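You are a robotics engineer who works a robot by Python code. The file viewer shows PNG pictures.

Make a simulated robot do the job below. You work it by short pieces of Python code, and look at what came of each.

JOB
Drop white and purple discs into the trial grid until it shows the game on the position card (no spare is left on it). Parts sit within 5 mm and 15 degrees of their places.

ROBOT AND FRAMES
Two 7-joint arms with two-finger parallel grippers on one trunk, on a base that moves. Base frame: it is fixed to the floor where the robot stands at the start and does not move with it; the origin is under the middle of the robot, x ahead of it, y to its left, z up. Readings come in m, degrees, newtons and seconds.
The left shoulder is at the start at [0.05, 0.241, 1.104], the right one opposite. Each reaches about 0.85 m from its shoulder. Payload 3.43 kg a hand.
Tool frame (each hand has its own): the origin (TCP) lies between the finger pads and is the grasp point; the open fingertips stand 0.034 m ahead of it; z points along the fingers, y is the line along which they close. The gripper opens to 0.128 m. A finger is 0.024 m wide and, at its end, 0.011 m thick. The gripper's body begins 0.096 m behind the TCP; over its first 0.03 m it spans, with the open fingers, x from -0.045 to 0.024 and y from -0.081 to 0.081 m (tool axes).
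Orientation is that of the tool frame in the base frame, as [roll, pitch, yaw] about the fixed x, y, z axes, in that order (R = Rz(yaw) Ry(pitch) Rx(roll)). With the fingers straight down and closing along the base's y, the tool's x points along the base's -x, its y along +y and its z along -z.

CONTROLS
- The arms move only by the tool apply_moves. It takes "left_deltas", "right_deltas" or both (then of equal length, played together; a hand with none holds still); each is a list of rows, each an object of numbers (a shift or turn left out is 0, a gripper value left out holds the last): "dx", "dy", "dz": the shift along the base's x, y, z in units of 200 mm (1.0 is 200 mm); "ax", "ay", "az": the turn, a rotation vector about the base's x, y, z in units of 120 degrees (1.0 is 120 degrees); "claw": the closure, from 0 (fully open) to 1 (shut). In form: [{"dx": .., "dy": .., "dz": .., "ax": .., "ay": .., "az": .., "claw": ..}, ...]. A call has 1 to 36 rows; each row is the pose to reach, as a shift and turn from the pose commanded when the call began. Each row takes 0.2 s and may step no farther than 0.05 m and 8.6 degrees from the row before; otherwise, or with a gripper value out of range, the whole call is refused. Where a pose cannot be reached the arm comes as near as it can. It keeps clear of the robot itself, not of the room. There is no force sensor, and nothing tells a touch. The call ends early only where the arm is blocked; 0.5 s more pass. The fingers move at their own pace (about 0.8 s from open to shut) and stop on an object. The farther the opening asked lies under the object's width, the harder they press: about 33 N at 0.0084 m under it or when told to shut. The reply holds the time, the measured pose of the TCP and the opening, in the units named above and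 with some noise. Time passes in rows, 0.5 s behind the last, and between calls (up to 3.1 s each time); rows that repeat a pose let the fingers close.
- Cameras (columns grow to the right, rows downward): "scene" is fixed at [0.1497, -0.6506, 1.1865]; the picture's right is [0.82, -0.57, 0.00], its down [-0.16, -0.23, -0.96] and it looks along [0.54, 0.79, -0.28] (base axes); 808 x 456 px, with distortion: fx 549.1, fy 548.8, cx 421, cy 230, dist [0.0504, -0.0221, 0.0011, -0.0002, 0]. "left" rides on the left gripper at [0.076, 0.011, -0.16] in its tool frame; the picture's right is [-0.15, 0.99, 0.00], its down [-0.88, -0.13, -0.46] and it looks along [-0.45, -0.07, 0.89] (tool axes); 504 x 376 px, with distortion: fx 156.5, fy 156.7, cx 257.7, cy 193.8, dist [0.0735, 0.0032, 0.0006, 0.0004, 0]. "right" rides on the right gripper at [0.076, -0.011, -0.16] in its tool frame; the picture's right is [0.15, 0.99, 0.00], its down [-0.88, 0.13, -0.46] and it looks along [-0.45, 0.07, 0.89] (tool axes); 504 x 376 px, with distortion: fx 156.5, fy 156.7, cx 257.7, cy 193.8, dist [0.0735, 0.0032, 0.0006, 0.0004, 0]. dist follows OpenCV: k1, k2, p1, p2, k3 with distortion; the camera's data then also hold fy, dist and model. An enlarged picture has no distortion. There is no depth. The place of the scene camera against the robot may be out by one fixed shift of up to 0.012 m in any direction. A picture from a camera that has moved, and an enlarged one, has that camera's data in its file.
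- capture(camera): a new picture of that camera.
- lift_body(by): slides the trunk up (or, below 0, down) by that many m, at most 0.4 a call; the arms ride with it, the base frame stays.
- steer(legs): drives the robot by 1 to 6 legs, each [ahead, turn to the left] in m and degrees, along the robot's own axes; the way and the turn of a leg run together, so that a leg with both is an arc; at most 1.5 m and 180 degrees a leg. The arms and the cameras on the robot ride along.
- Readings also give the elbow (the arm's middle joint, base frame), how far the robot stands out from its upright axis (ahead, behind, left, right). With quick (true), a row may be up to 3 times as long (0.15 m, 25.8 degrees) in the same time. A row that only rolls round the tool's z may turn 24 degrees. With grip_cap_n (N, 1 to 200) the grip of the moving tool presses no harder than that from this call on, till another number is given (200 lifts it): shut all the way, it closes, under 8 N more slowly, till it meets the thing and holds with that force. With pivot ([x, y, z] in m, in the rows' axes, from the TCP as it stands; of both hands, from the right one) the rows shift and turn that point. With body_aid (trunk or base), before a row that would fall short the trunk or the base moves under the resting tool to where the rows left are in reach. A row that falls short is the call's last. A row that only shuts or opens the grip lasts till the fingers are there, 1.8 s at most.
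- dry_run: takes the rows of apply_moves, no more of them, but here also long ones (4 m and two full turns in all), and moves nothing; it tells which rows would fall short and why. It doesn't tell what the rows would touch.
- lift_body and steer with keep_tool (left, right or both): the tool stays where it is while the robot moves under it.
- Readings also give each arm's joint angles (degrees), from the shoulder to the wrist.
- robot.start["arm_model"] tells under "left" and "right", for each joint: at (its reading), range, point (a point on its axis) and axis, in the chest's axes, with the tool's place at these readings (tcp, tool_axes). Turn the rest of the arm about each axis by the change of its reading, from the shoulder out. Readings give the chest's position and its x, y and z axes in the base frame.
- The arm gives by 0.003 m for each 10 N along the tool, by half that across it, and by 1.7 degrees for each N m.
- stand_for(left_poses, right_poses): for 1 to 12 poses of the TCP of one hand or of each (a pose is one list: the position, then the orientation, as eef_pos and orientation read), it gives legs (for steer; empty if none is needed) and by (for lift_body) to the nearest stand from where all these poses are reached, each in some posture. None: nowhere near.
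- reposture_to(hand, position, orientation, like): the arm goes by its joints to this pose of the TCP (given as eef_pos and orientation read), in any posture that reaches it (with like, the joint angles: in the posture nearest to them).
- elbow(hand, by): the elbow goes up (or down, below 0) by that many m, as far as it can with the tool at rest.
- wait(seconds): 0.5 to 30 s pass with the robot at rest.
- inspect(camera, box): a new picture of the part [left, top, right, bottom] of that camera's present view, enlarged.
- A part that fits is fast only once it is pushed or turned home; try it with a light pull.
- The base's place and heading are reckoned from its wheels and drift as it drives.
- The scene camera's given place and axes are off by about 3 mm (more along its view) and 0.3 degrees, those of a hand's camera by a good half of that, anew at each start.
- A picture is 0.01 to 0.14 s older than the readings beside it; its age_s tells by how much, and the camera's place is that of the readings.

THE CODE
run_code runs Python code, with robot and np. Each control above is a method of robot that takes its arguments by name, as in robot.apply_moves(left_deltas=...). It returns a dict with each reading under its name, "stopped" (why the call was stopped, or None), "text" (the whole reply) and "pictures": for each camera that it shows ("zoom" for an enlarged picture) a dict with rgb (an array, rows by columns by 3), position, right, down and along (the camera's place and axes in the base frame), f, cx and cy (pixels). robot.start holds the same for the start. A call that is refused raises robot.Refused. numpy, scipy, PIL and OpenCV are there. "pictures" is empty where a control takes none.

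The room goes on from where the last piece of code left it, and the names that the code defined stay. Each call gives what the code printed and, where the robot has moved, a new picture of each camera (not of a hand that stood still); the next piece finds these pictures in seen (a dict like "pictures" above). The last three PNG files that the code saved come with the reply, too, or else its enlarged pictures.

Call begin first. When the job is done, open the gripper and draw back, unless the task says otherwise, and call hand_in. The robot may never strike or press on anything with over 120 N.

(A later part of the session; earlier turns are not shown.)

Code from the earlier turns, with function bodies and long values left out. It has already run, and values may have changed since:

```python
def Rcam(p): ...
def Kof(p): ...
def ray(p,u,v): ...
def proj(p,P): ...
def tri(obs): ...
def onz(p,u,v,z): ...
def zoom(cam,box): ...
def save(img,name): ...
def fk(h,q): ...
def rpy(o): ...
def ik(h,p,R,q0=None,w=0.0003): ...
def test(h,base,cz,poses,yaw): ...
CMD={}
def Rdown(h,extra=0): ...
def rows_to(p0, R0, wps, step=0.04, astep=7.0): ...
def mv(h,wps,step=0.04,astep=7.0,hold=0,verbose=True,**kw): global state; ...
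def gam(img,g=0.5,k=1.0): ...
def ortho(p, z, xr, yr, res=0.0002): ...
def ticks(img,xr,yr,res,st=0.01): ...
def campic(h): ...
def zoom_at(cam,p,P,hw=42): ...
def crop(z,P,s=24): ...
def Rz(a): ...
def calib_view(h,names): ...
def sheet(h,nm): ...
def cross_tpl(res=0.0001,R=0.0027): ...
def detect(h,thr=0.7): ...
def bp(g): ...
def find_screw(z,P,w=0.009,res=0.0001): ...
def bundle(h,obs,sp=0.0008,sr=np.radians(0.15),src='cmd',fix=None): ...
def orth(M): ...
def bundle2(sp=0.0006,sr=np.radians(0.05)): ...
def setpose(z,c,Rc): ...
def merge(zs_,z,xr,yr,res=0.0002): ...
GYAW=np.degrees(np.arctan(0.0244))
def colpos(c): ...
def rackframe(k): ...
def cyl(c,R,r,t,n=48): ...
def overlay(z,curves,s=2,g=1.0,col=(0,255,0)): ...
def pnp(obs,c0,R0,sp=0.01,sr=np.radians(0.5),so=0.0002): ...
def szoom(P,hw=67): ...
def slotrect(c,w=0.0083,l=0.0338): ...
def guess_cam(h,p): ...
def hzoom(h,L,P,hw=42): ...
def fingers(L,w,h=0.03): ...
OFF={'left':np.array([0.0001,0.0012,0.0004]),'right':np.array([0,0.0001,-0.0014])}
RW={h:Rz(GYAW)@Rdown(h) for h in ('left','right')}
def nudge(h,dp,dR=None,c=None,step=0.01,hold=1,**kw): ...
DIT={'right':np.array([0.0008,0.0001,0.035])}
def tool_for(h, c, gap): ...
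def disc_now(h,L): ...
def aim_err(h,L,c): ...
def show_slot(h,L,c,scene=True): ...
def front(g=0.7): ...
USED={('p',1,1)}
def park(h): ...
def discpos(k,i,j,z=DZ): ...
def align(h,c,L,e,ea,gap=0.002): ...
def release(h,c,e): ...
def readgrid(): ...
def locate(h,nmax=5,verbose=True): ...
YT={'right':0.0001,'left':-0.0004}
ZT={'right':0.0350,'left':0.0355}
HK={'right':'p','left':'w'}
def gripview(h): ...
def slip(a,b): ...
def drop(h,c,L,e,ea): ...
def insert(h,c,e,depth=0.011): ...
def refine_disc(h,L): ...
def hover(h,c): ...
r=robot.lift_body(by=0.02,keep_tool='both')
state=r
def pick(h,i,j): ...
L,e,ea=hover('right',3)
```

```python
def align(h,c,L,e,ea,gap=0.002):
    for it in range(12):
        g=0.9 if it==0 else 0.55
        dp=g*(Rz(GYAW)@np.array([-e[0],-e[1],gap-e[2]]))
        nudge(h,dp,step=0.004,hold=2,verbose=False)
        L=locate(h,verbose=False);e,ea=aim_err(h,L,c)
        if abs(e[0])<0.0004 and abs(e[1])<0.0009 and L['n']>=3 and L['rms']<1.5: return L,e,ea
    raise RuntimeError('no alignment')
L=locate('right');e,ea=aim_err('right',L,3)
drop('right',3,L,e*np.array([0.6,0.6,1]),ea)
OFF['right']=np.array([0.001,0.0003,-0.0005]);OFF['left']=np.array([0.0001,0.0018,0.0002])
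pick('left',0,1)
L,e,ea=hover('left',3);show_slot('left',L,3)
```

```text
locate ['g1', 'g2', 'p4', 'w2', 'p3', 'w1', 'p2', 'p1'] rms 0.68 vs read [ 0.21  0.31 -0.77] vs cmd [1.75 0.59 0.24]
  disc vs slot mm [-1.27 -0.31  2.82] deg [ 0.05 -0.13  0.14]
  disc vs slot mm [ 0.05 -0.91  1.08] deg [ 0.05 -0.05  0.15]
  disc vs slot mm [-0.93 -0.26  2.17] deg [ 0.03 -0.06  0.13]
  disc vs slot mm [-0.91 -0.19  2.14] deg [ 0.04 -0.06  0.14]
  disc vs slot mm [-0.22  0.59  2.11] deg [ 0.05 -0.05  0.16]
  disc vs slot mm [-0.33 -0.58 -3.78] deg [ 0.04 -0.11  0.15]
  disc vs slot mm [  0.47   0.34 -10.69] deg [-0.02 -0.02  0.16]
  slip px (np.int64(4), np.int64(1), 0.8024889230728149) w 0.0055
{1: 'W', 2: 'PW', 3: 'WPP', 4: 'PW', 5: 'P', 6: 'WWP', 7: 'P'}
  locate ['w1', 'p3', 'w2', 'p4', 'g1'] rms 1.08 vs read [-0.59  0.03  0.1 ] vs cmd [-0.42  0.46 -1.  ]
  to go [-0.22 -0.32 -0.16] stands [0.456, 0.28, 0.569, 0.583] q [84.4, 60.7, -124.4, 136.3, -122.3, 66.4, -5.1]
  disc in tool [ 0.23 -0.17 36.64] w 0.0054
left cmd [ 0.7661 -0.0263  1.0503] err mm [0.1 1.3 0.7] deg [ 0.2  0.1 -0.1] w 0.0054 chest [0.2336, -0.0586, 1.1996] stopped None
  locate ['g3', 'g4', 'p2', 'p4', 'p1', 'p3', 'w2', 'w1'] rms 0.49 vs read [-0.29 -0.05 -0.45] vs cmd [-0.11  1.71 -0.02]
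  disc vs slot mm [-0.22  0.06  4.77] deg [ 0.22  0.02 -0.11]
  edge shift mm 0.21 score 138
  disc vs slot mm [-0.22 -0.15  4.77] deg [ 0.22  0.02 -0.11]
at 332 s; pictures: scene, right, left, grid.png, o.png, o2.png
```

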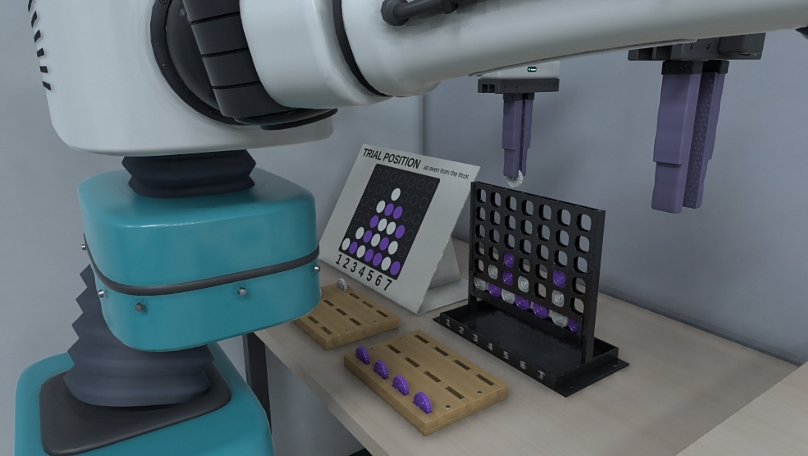

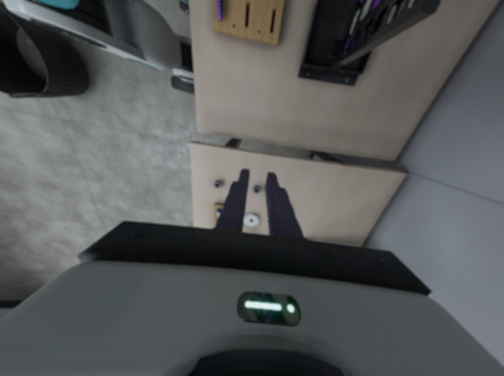

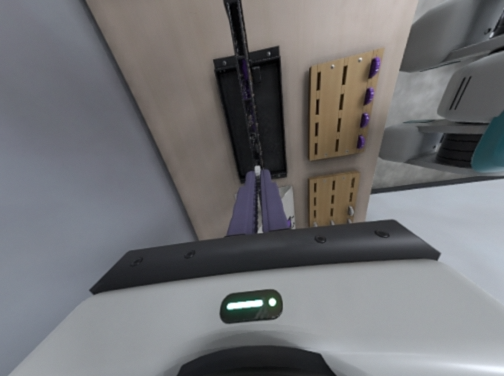

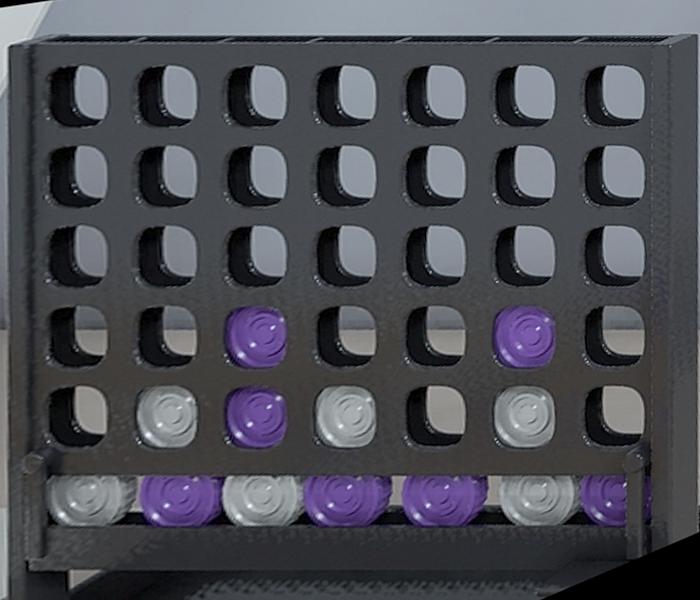

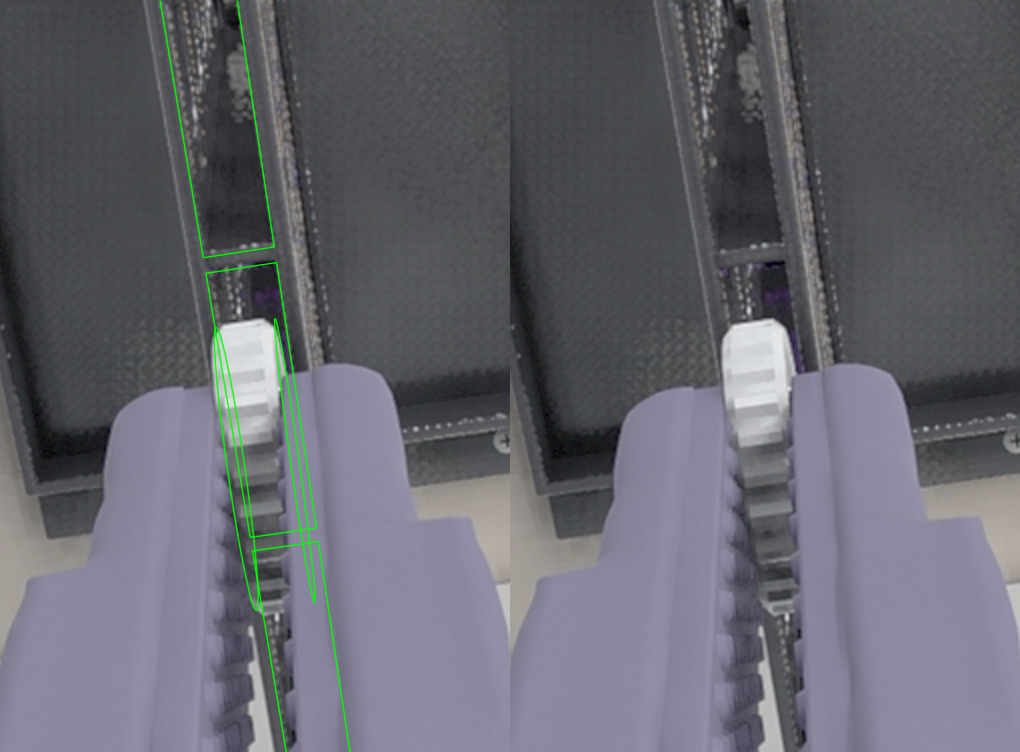

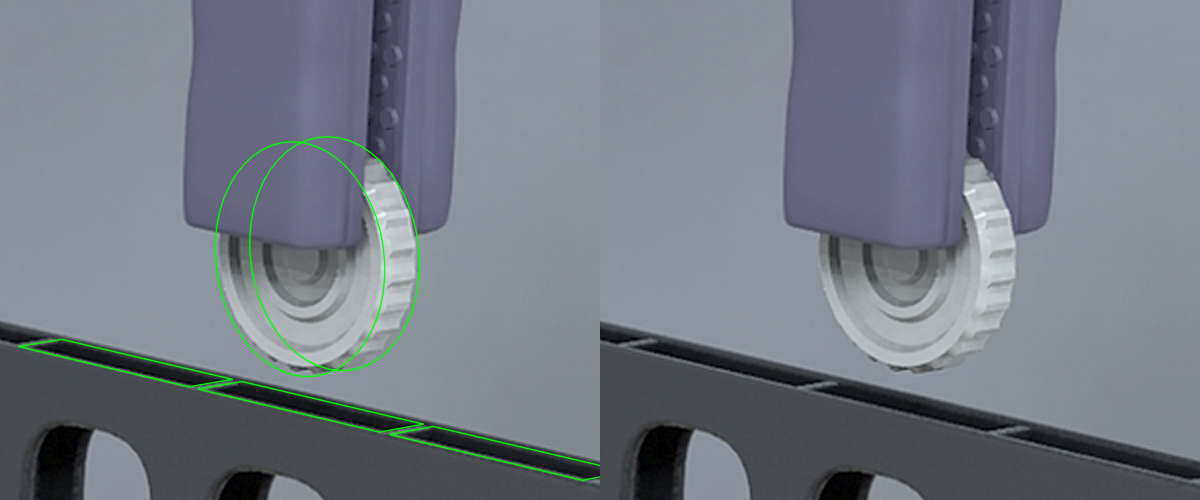

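```python
drop('left',3,L,e,ea)
pick('right',0,2)
L,e,ea=hover('right',5);show_slot('right',L,5)
```

```text
disc vs slot mm [ 0.86 -0.42  2.82] deg [ 0.15  0.04 -0.05]
  disc vs slot mm [0.   0.19 1.88] deg [ 0.12  0.03 -0.07]
  disc vs slot mm [-0.   -0.08 -3.07] deg [ 0.14  0.02 -0.05]
  disc vs slot mm [ -0.23   0.11 -11.9 ] deg [ 0.15  0.08 -0.04]
  slip px (np.int64(0), np.int64(0), 0.902507483959198) w 0.0054
{1: 'W', 2: 'PW', 3: 'WPPW', 4: 'PW', 5: 'P', 6: 'WWP', 7: 'P'}
  locate ['p3', 'w1', 'p4', 'w2', 'g1'] rms 0.17 vs read [-0.29  0.04 -0.79] vs cmd [ 1.71  0.88 -0.05]
  to go [-0.3   0.69 -0.22] stands [0.43, 0.28, 0.578, 0.328] q [74.8, 7.8, -108.6, 112.2, -112.3, 77.4, 17.6]
  disc in tool [ 0.67  0.23 35.07] w 0.0055
right cmd [ 0.7673 -0.097   1.0495] err mm [ 0.7 -2.   1.3] deg [ 0.1 -0.1  0.1] w 0.0055 chest [0.2323, -0.0601, 1.1955] stopped None
  locate ['g1', 'g2', 'p4', 'p2', 'w2', 'p3', 'p1'] rms 0.48 vs read [-0.2   0.81 -0.84] vs cmd [ 0.95  0.25 -0.7 ]
  disc vs slot mm [ 0.01 -0.03  4.8 ] deg [ 0.04 -0.11  0.19]
  edge shift mm -0.39 score 33
  disc vs slot mm [ 0.02 -0.43  4.8 ] deg [ 0.04 -0.11  0.19]
at 352 s; pictures: scene, right, left, grid.png, o.png, o2.png
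```

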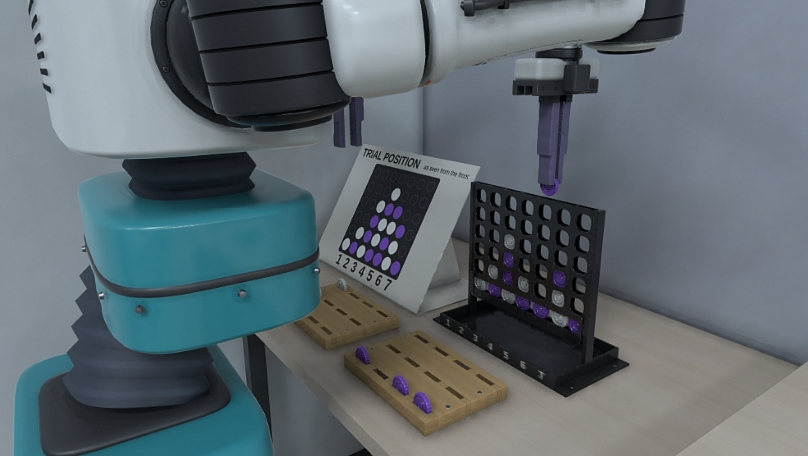

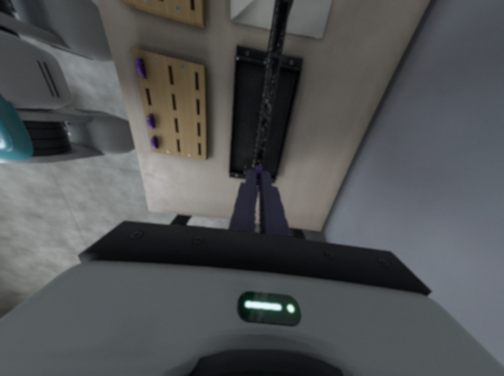

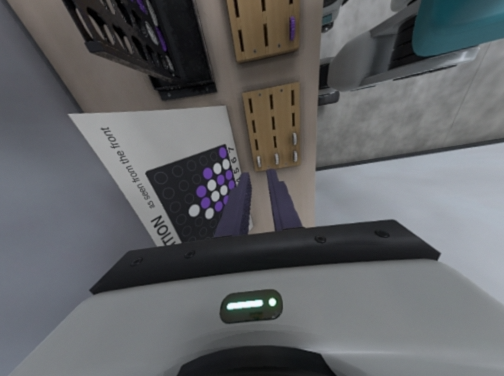

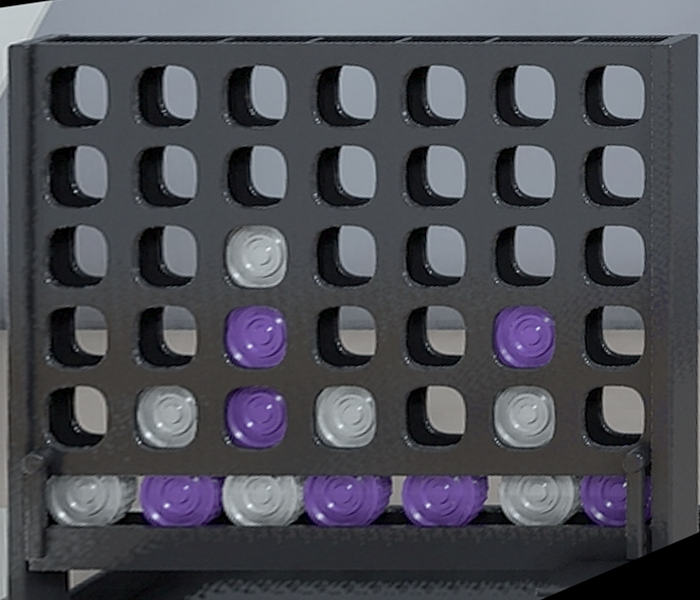

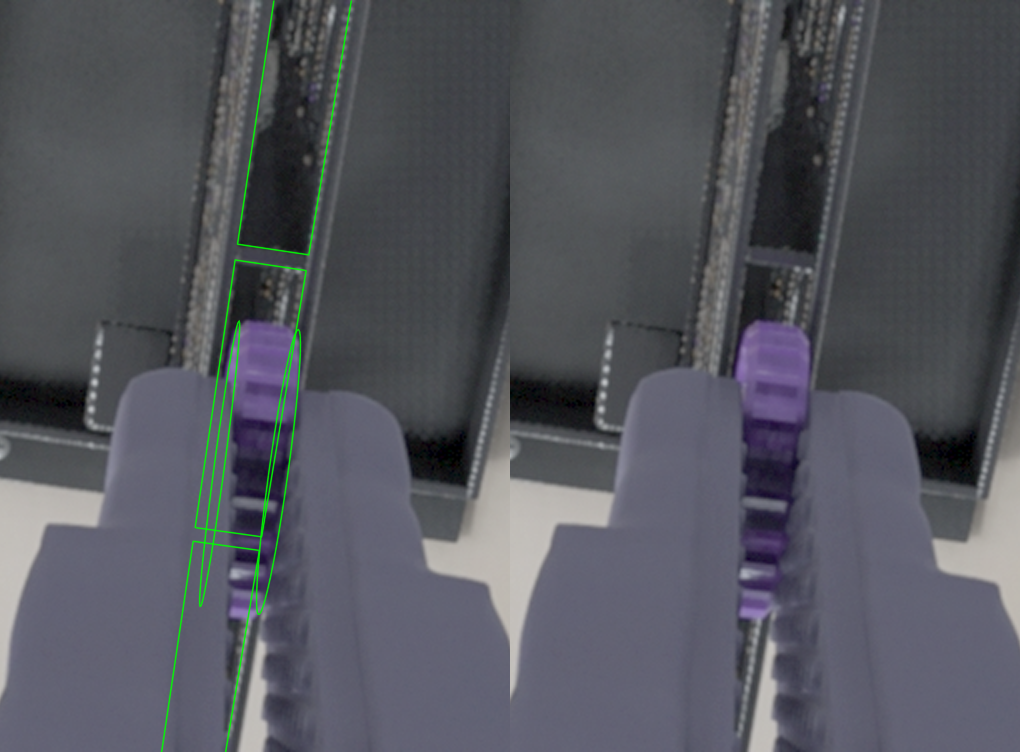

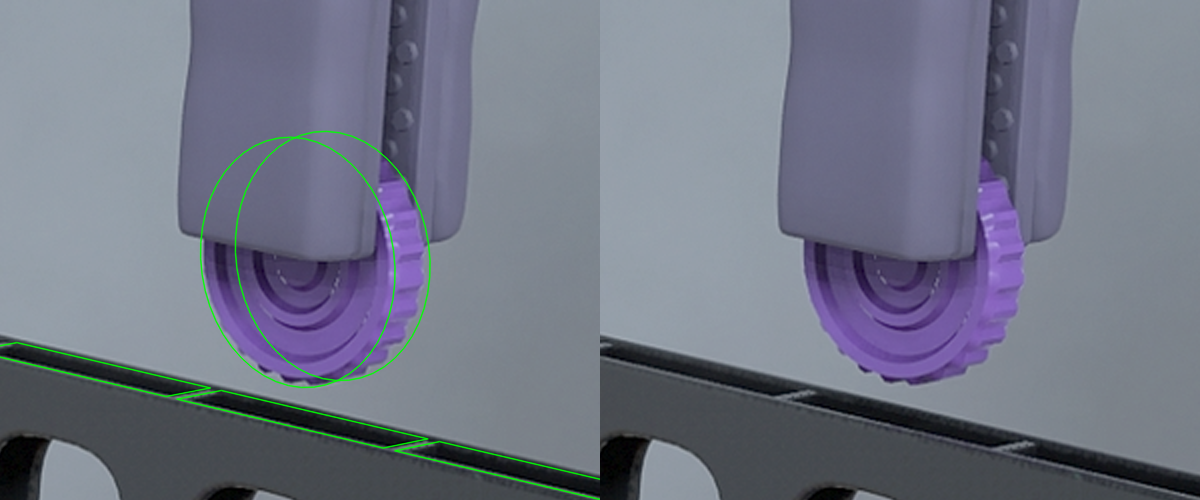

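```python
drop('right',5,L,e,ea)
pick('left',2,3)
L,e,ea=hover('left',4);show_slot('left',L,4)
```

```text
disc vs slot mm [ 0.29 -0.32  2.31] deg [ 0.03 -0.05  0.18]
  disc vs slot mm [ 0.42  0.58 -3.43] deg [0.04 0.   0.21]
  disc vs slot mm [  0.09  -0.18 -11.1 ] deg [ 0.04 -0.03  0.14]
  slip px (np.int64(3), np.int64(1), 0.863747775554657) w 0.0055
{1: 'W', 2: 'PW', 3: 'WPPW', 4: 'PW', 5: 'PP', 6: 'WWP', 7: 'P'}
  locate ['w3'] rms 0.02 vs read [-0.25 -0.11  0.04] vs cmd [ 0.61  1.43 -0.74]
  to go [ 0.79  0.05 -0.47] stands [0.457, 0.28, 0.592, 0.583] q [86.6, 68.5, -118.0, 112.9, -104.6, 62.3, -40.1]
  disc in tool [ 0.53  0.18 35.66] w 0.0057
left cmd [ 0.767  -0.0617  1.0494] err mm [-0.2  1.1  0.3] deg [0.2  0.01 0.1 ] w 0.0057 chest [0.2335, -0.0601, 1.1974] stopped None
  locate ['g3', 'g4', 'p2', 'p1', 'p4', 'p3', 'w2', 'w1'] rms 0.44 vs read [-0.69  0.16  0.1 ] vs cmd [-0.64  1.26 -0.04]
  disc vs slot mm [-0.77 -0.41  4.76] deg [ 0.18  0.03 -0.06]
  edge shift mm 0.41 score 132
  disc vs slot mm [-0.77 -0.82  4.76] deg [ 0.18  0.03 -0.06]
at 371 s; pictures: scene, right, left, grid.png, o.png, o2.png
```

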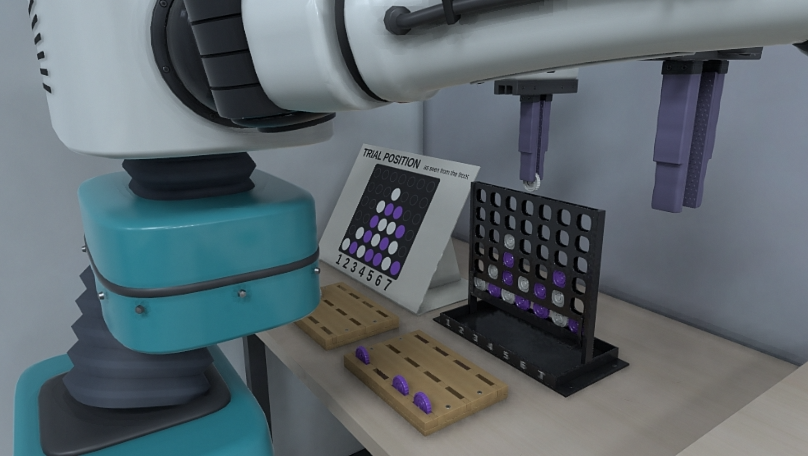

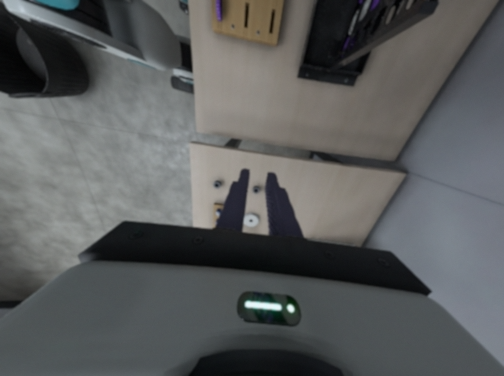

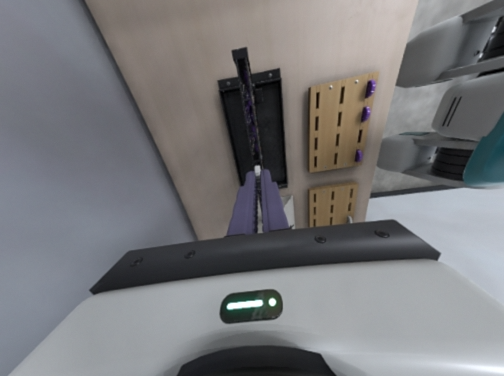

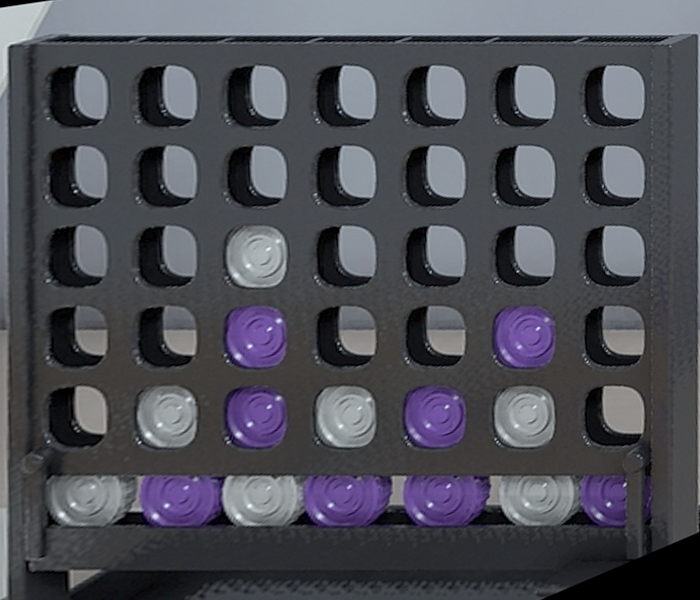

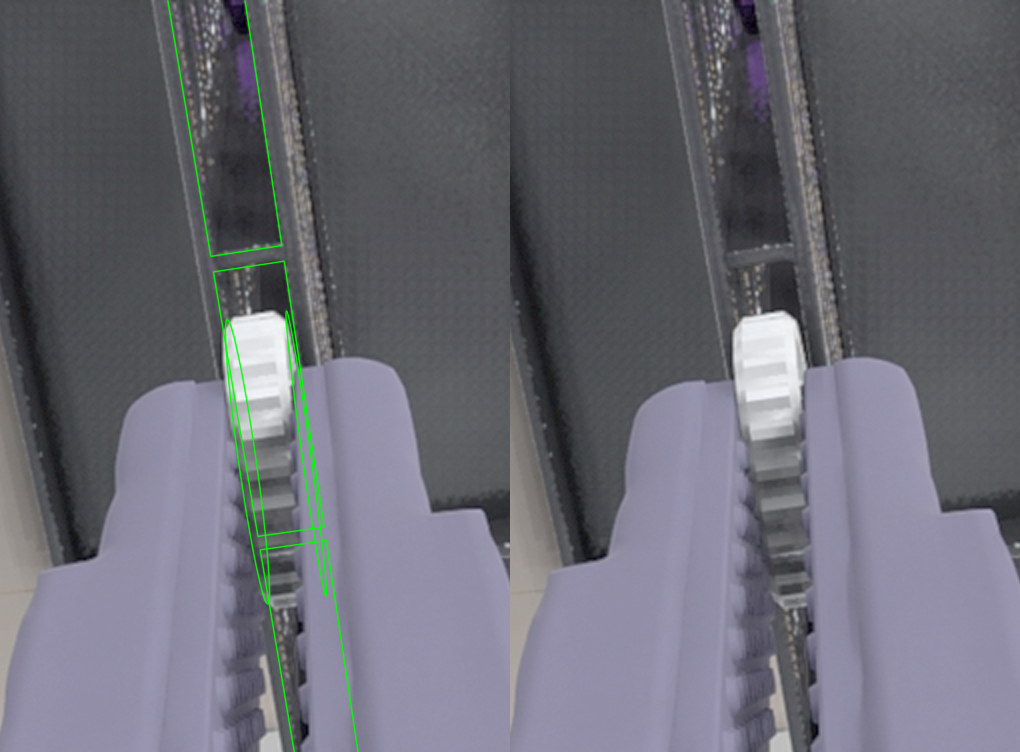

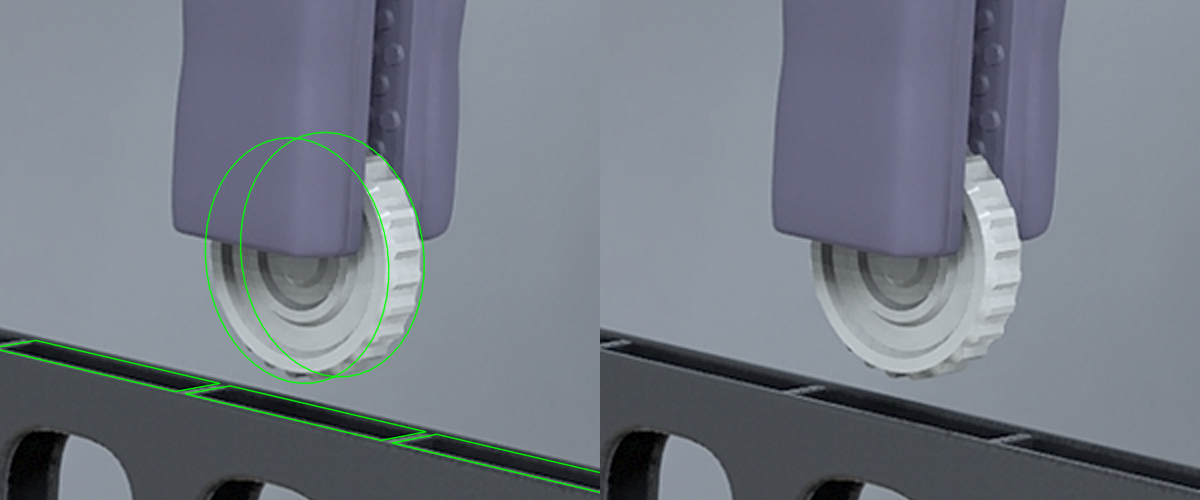

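```python
drop('left',4,L,e,ea)
pick('right',0,3)
L,e,ea=hover('right',4);show_slot('right',L,4)
```

```text
disc vs slot mm [ 0.53 -0.43  2.87] deg [ 0.18 -0.   -0.06]
  disc vs slot mm [0.52 1.08 1.72] deg [ 0.16  0.02 -0.03]
  disc vs slot mm [-0.75 -0.49  1.61] deg [ 0.13  0.05 -0.05]
  disc vs slot mm [0.03 0.02 1.61] deg [ 0.19  0.08 -0.04]
  disc vs slot mm [ 0.54  0.86 -3.03] deg [ 0.16  0.07 -0.06]
  disc vs slot mm [  0.29   0.21 -11.05] deg [ 0.22  0.11 -0.04]
  slip px (np.int64(0), np.int64(0), 0.9248588681221008) w 0.0057
{1: 'W', 2: 'PW', 3: 'WPPW', 4: 'PWW', 5: 'PP', 6: 'WWP', 7: 'P'}
  locate ['w1', 'p3', 'w2', 'p4', 'g1'] rms 0.74 vs read [-0.03 -0.94 -1.36] vs cmd [ 0.6  -0.23  0.01]
  to go [-0.41 -0.6  -0.18] stands [0.432, 0.28, 0.578, 0.295] q [75.8, -2.0, -108.7, 103.4, -108.6, 76.3, 18.2]
  disc in tool [ 0.14 -0.72 35.59] w 0.0059
right cmd [ 0.7664 -0.0608  1.05  ] err mm [ 2.2 -2.4  0.9] deg [ 0.  -0.1  0.2] w 0.0053 chest [0.2331, -0.0591, 1.1976] stopped None
  locate ['g1', 'g2', 'p4', 'w2', 'p3', 'p2', 'w1', 'p1'] rms 0.49 vs read [ 0.31  0.77 -0.38] vs cmd [ 2.93 -1.15  0.24]
  disc vs slot mm [ 1.95 -1.46  5.74] deg [ 0.06 -0.09  0.17]
  edge shift mm 1.95 score 36
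  disc vs slot mm [1.95 0.49 5.74] deg [ 0.06 -0.09  0.17]
at 394 s; pictures: scene, right, left, grid.png, o.png, o2.png
```

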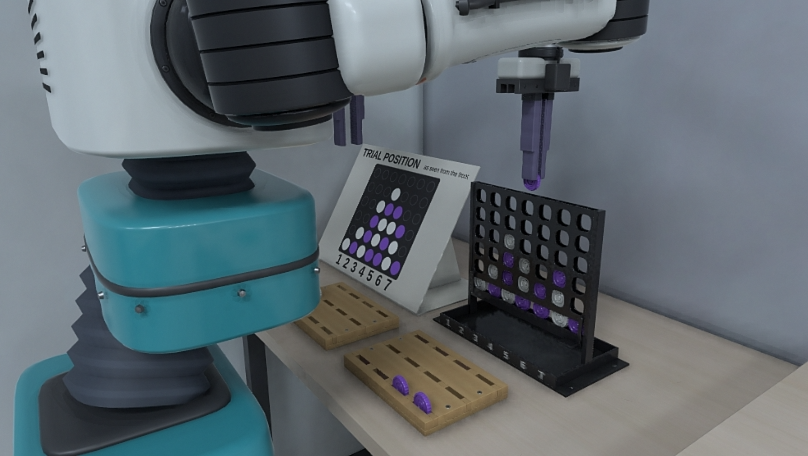

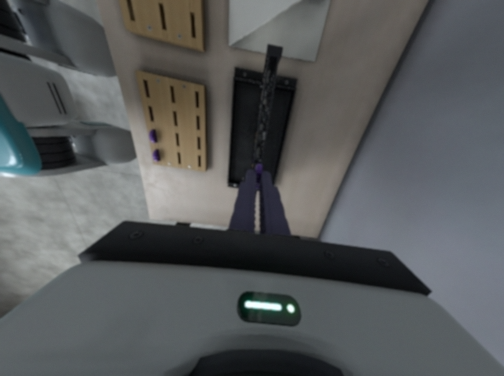

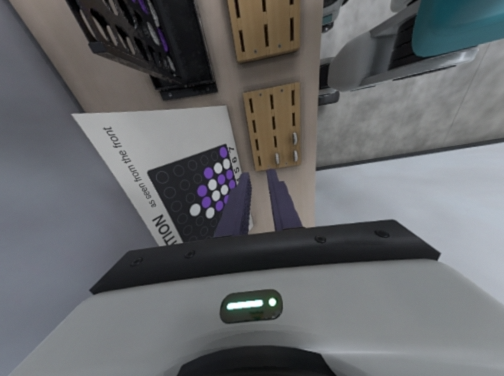

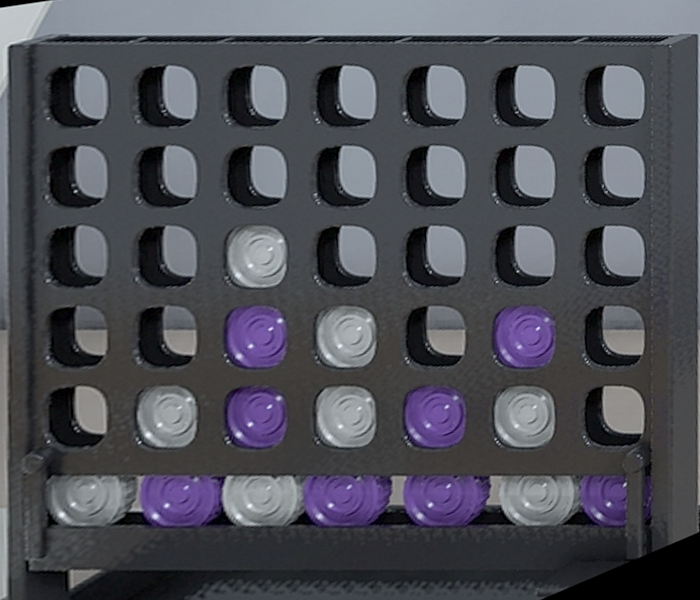

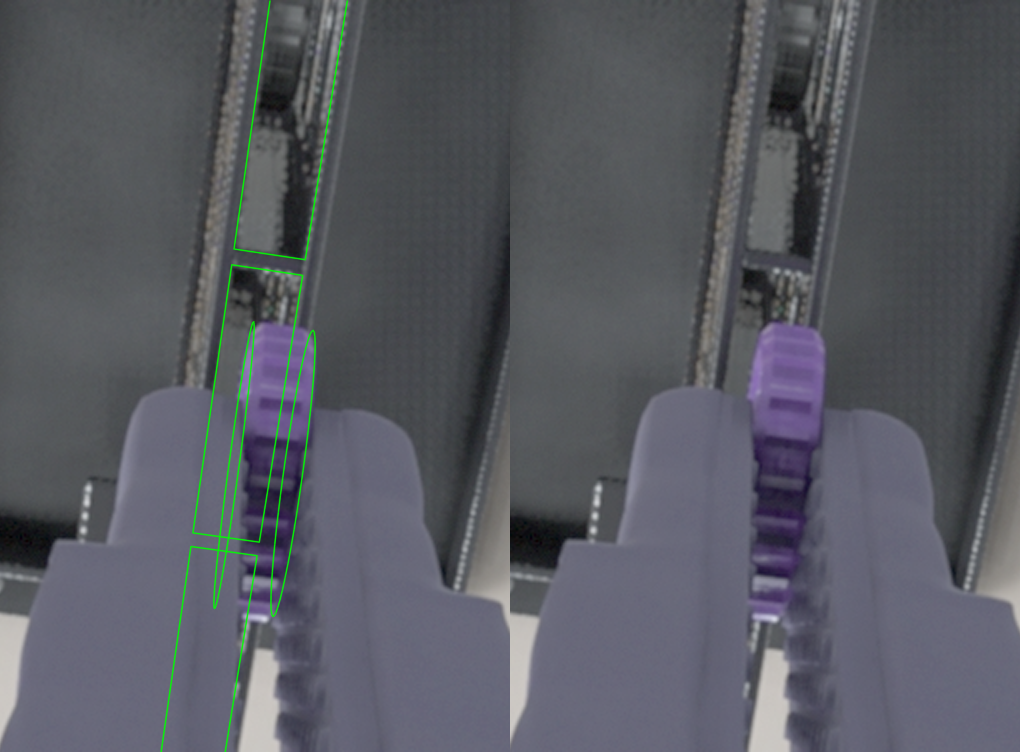

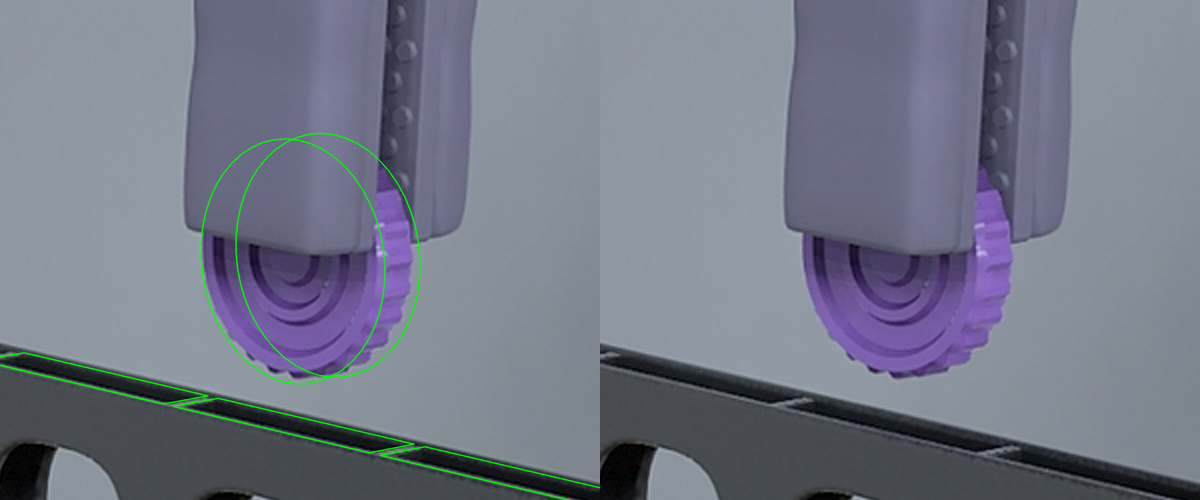

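```python
drop('right',4,L,e,ea)
pick('left',1,3)
L,e,ea=hover('left',5);show_slot('left',L,5)
```

```text
disc vs slot mm [-0.46  0.04  1.76] deg [ 0.02 -0.07  0.17]
  disc vs slot mm [-0.39  0.06  2.05] deg [ 0.06 -0.08  0.17]
  disc vs slot mm [-0.72  0.62 -4.49] deg [-0.   -0.11  0.14]
  disc vs slot mm [ -0.29   1.26 -10.84] deg [ 0.05 -0.06  0.17]
  slip px (np.int64(4), np.int64(1), 0.7771410346031189) w 0.0053
  disc vs slot mm [  0.23  -0.27 -10.98] deg [ 0.05 -0.02  0.14]
{1: 'W', 2: 'PW', 3: 'WPPW', 4: 'PWWP', 5: 'PP', 6: 'WWP', 7: 'P'}
  locate [] rms -1.00 vs read [0. 0. 0.] vs cmd [-0.31  1.7  -1.21]
  to go [-1.41  0.67 -1.16] stands [0.456, 0.28, 0.604, 0.584] q [84.0, 75.7, -118.4, 123.1, -111.7, 63.0, -35.3]
  disc in tool [ 1.05  0.38 35.92] w 0.0055
left cmd [ 0.7678 -0.0968  1.0496] err mm [2.9 1.  1.7] deg [0.3  0.01 0.1 ] w 0.0055 chest [0.2322, -0.0605, 1.2014] stopped None
  locate ['g3', 'g4', 'p2', 'p1', 'p4', 'p3', 'w2', 'w1'] rms 0.43 vs read [-0.18  0.16 -0.14] vs cmd [1.8  1.07 0.42]
  disc vs slot mm [ 1.61 -0.67  5.21] deg [ 0.15  0.13 -0.03]
  edge shift mm -0.29 score 141
  disc vs slot mm [ 1.61 -0.38  5.21] deg [ 0.15  0.13 -0.03]
at 414 s; pictures: scene, right, left, grid.png, o.png, o2.png
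```

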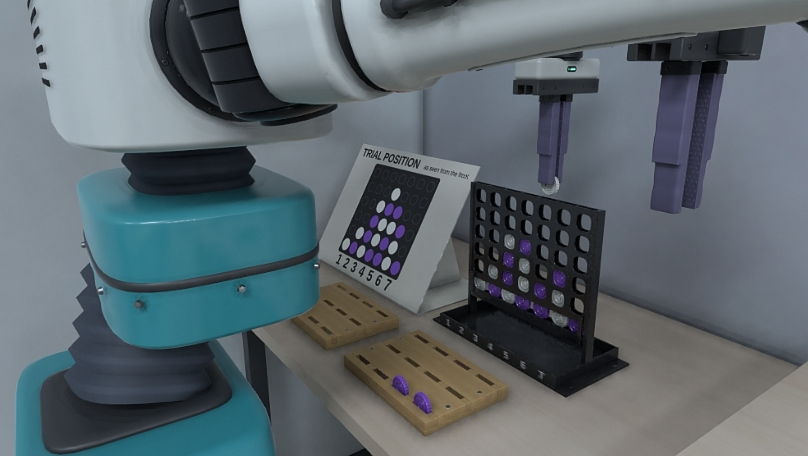

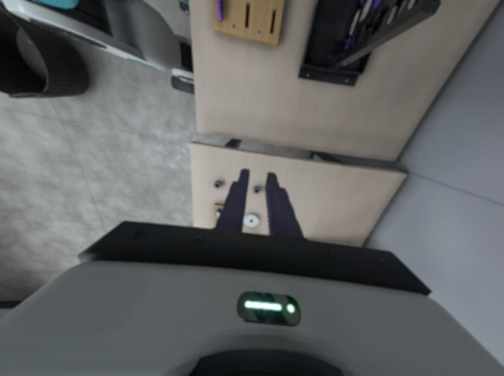

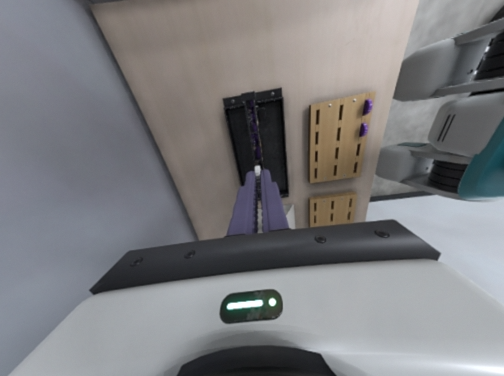

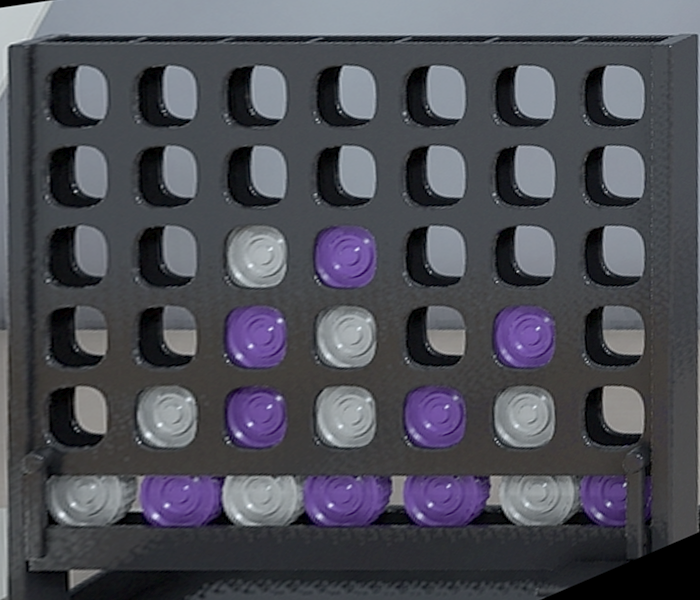

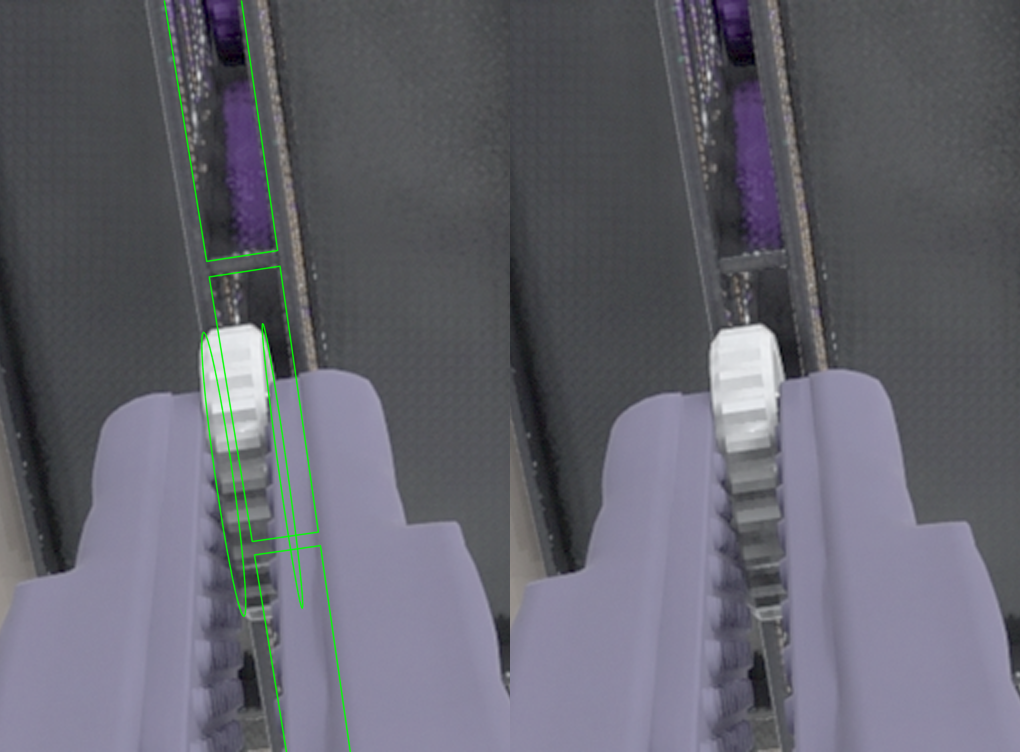

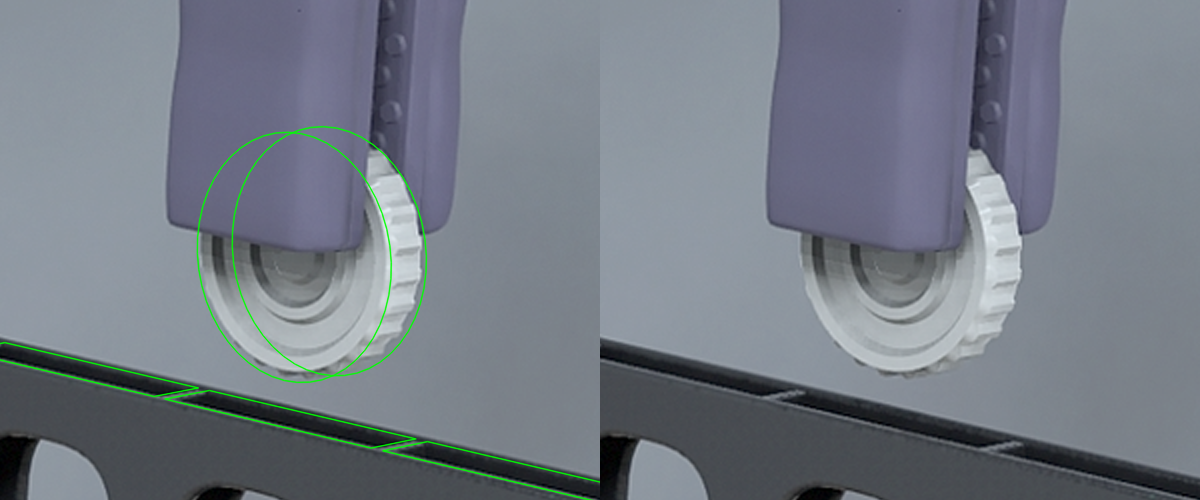

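```python
drop('left',5,L,e,ea)
pick('right',0,1)
L,e,ea=hover('right',5);show_slot('right',L,5)
```

```text
disc vs slot mm [0.12 0.51 1.71] deg [0.2  0.12 0.01]
  disc vs slot mm [-0.01  0.77 -2.78] deg [ 0.15  0.08 -0.01]
  disc vs slot mm [ -0.3   -0.37 -11.01] deg [ 0.18  0.09 -0.03]
  slip px (np.int64(0), np.int64(0), 0.9008198380470276) w 0.0055
{1: 'W', 2: 'PW', 3: 'WPPW', 4: 'PWWP', 5: 'PPW', 6: 'WWP', 7: 'P'}
  locate ['p3', 'p4', 'p2'] rms 0.75 vs read [-0.12 -0.12 -0.23] vs cmd [ 3.32 -0.88 -2.13]
  to go [ 1.39 -0.86 -2.26] stands [0.432, 0.28, 0.576, 0.378] q [73.4, 17.4, -108.9, 119.2, -116.0, 78.0, 15.5]
  disc in tool [-0.54 -0.17 33.85] w 0.0054
right cmd [ 0.7673 -0.0958  1.0482] err mm [ 1.9 -1.1 -0.4] deg [-0.   0.   0.3] w 0.0054 chest [0.2326, -0.059, 1.2058] stopped None
  locate ['g1', 'g2', 'p4', 'p2', 'w2', 'p3', 'p1'] rms 0.60 vs read [-0.26  0.37 -0.55] vs cmd [ 2.04 -0.35 -1.45]
  disc vs slot mm [ 1.04 -0.66  4.05] deg [ 0.03 -0.02  0.18]
  edge shift mm -0.12 score 35
  disc vs slot mm [ 1.04 -0.79  4.05] deg [ 0.03 -0.02  0.18]
at 433 s; pictures: scene, right, left, grid.png, o.png, o2.png
```

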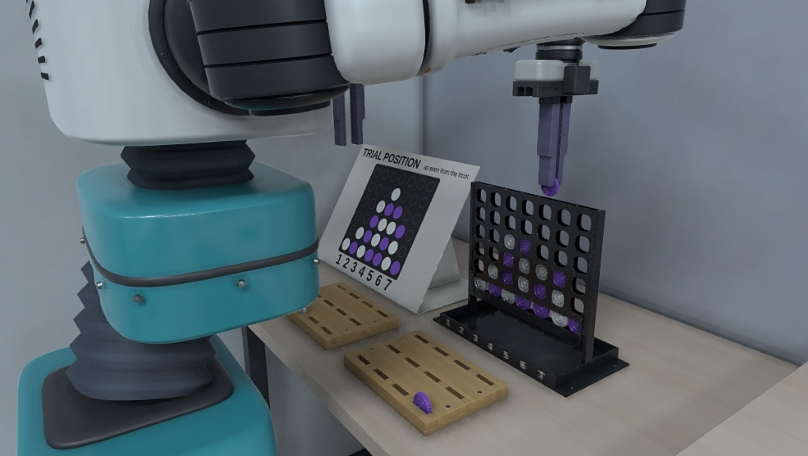

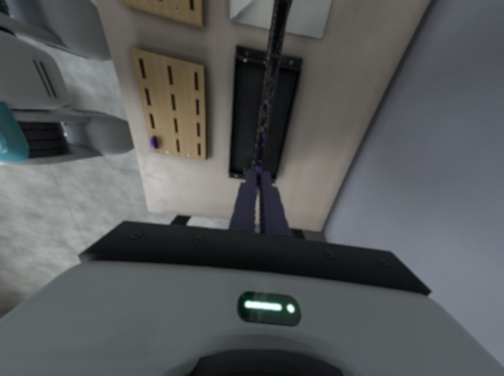

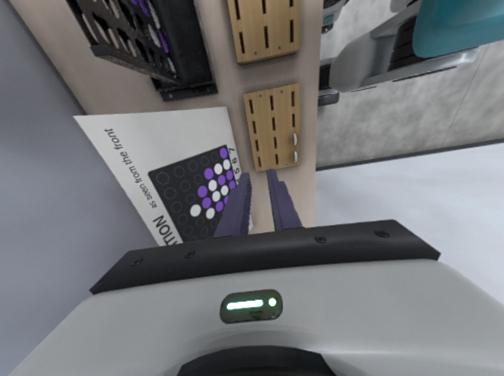

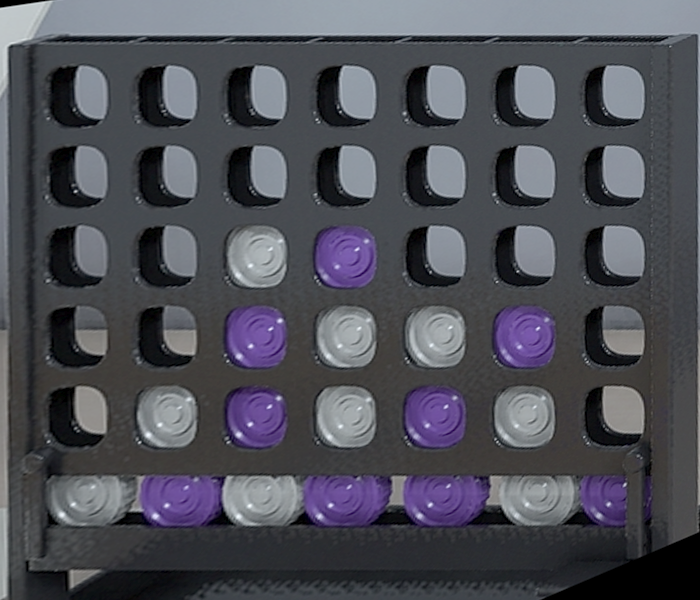

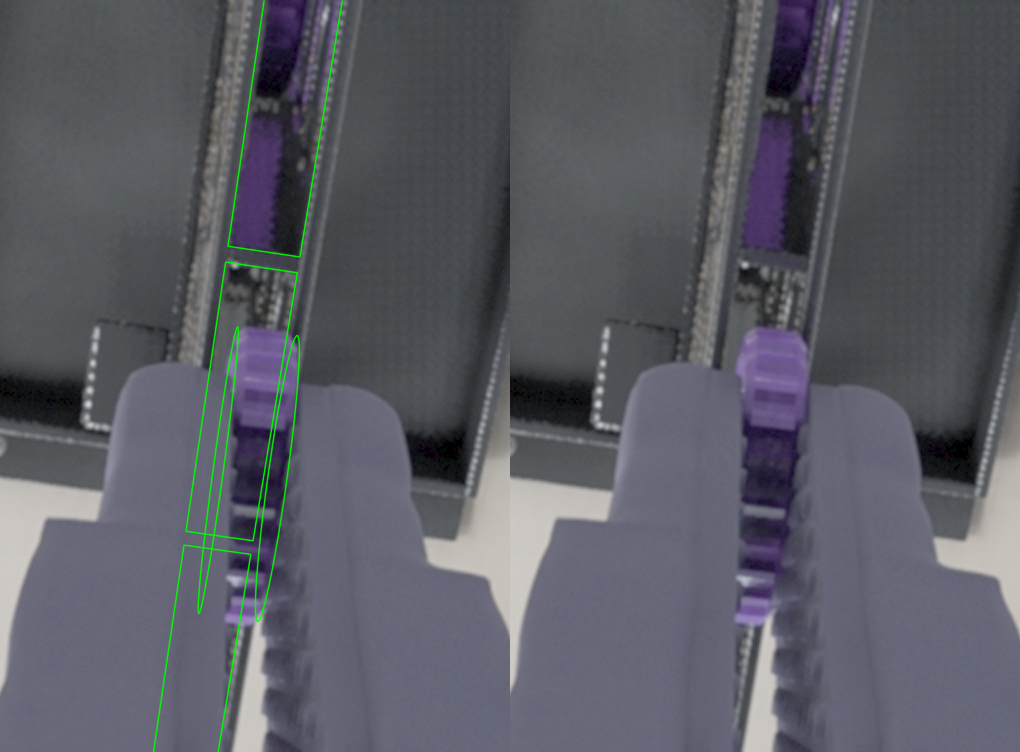

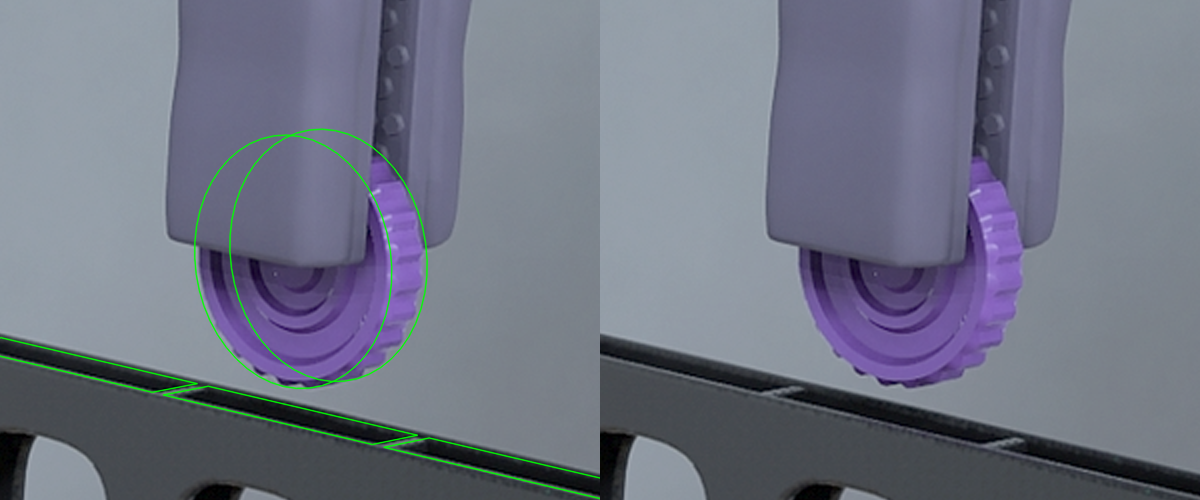

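```python
drop('right',5,L,e,ea)
pick('left',0,2)
L,e,ea=hover('left',4);show_slot('left',L,4)
```

```text
disc vs slot mm [ 0.34 -0.1   2.64] deg [ 0.04 -0.06  0.15]
  disc vs slot mm [ 0.09  0.66 -3.15] deg [ 0.05 -0.02  0.15]
  disc vs slot mm [ -0.21  -0.18 -10.62] deg [ 0.06 -0.02  0.14]
  slip px (np.int64(3), np.int64(1), 0.8242841958999634) w 0.0054
{1: 'W', 2: 'PW', 3: 'WPPW', 4: 'PWWP', 5: 'PPWP', 6: 'WWP', 7: 'P'}
  locate ['w1', 'w2', 'g1'] rms 0.31 vs read [ 0.61  0.32 -0.45] vs cmd [ 0.23  1.29 -0.21]
  to go [ 0.27  0.14 -0.06] stands [0.456, 0.28, 0.597, 0.585] q [75.0, 72.7, -116.8, 133.9, -124.2, 65.4, -18.5]
  disc in tool [ 0.05 -0.81 35.52] w 0.0058
left cmd [ 0.767  -0.0622  1.0492] err mm [ 1.1  1.3 -0.2] deg [0.2 0.1 0. ] w 0.0058 chest [0.2318, -0.0603, 1.2052] stopped None
  locate ['g3', 'g4', 'p2', 'p1', 'p4', 'p3', 'w2', 'w1'] rms 0.39 vs read [-1.07  0.7  -0.76] vs cmd [ 0.06  1.46 -0.78]
  disc vs slot mm [-0.09 -0.2   4.02] deg [ 0.23  0.07 -0.02]
  edge shift mm 0.20 score 155
  disc vs slot mm [-0.09 -0.39  4.02] deg [ 0.23  0.07 -0.02]
at 451 s; pictures: scene, right, left, grid.png, o.png, o2.png
```

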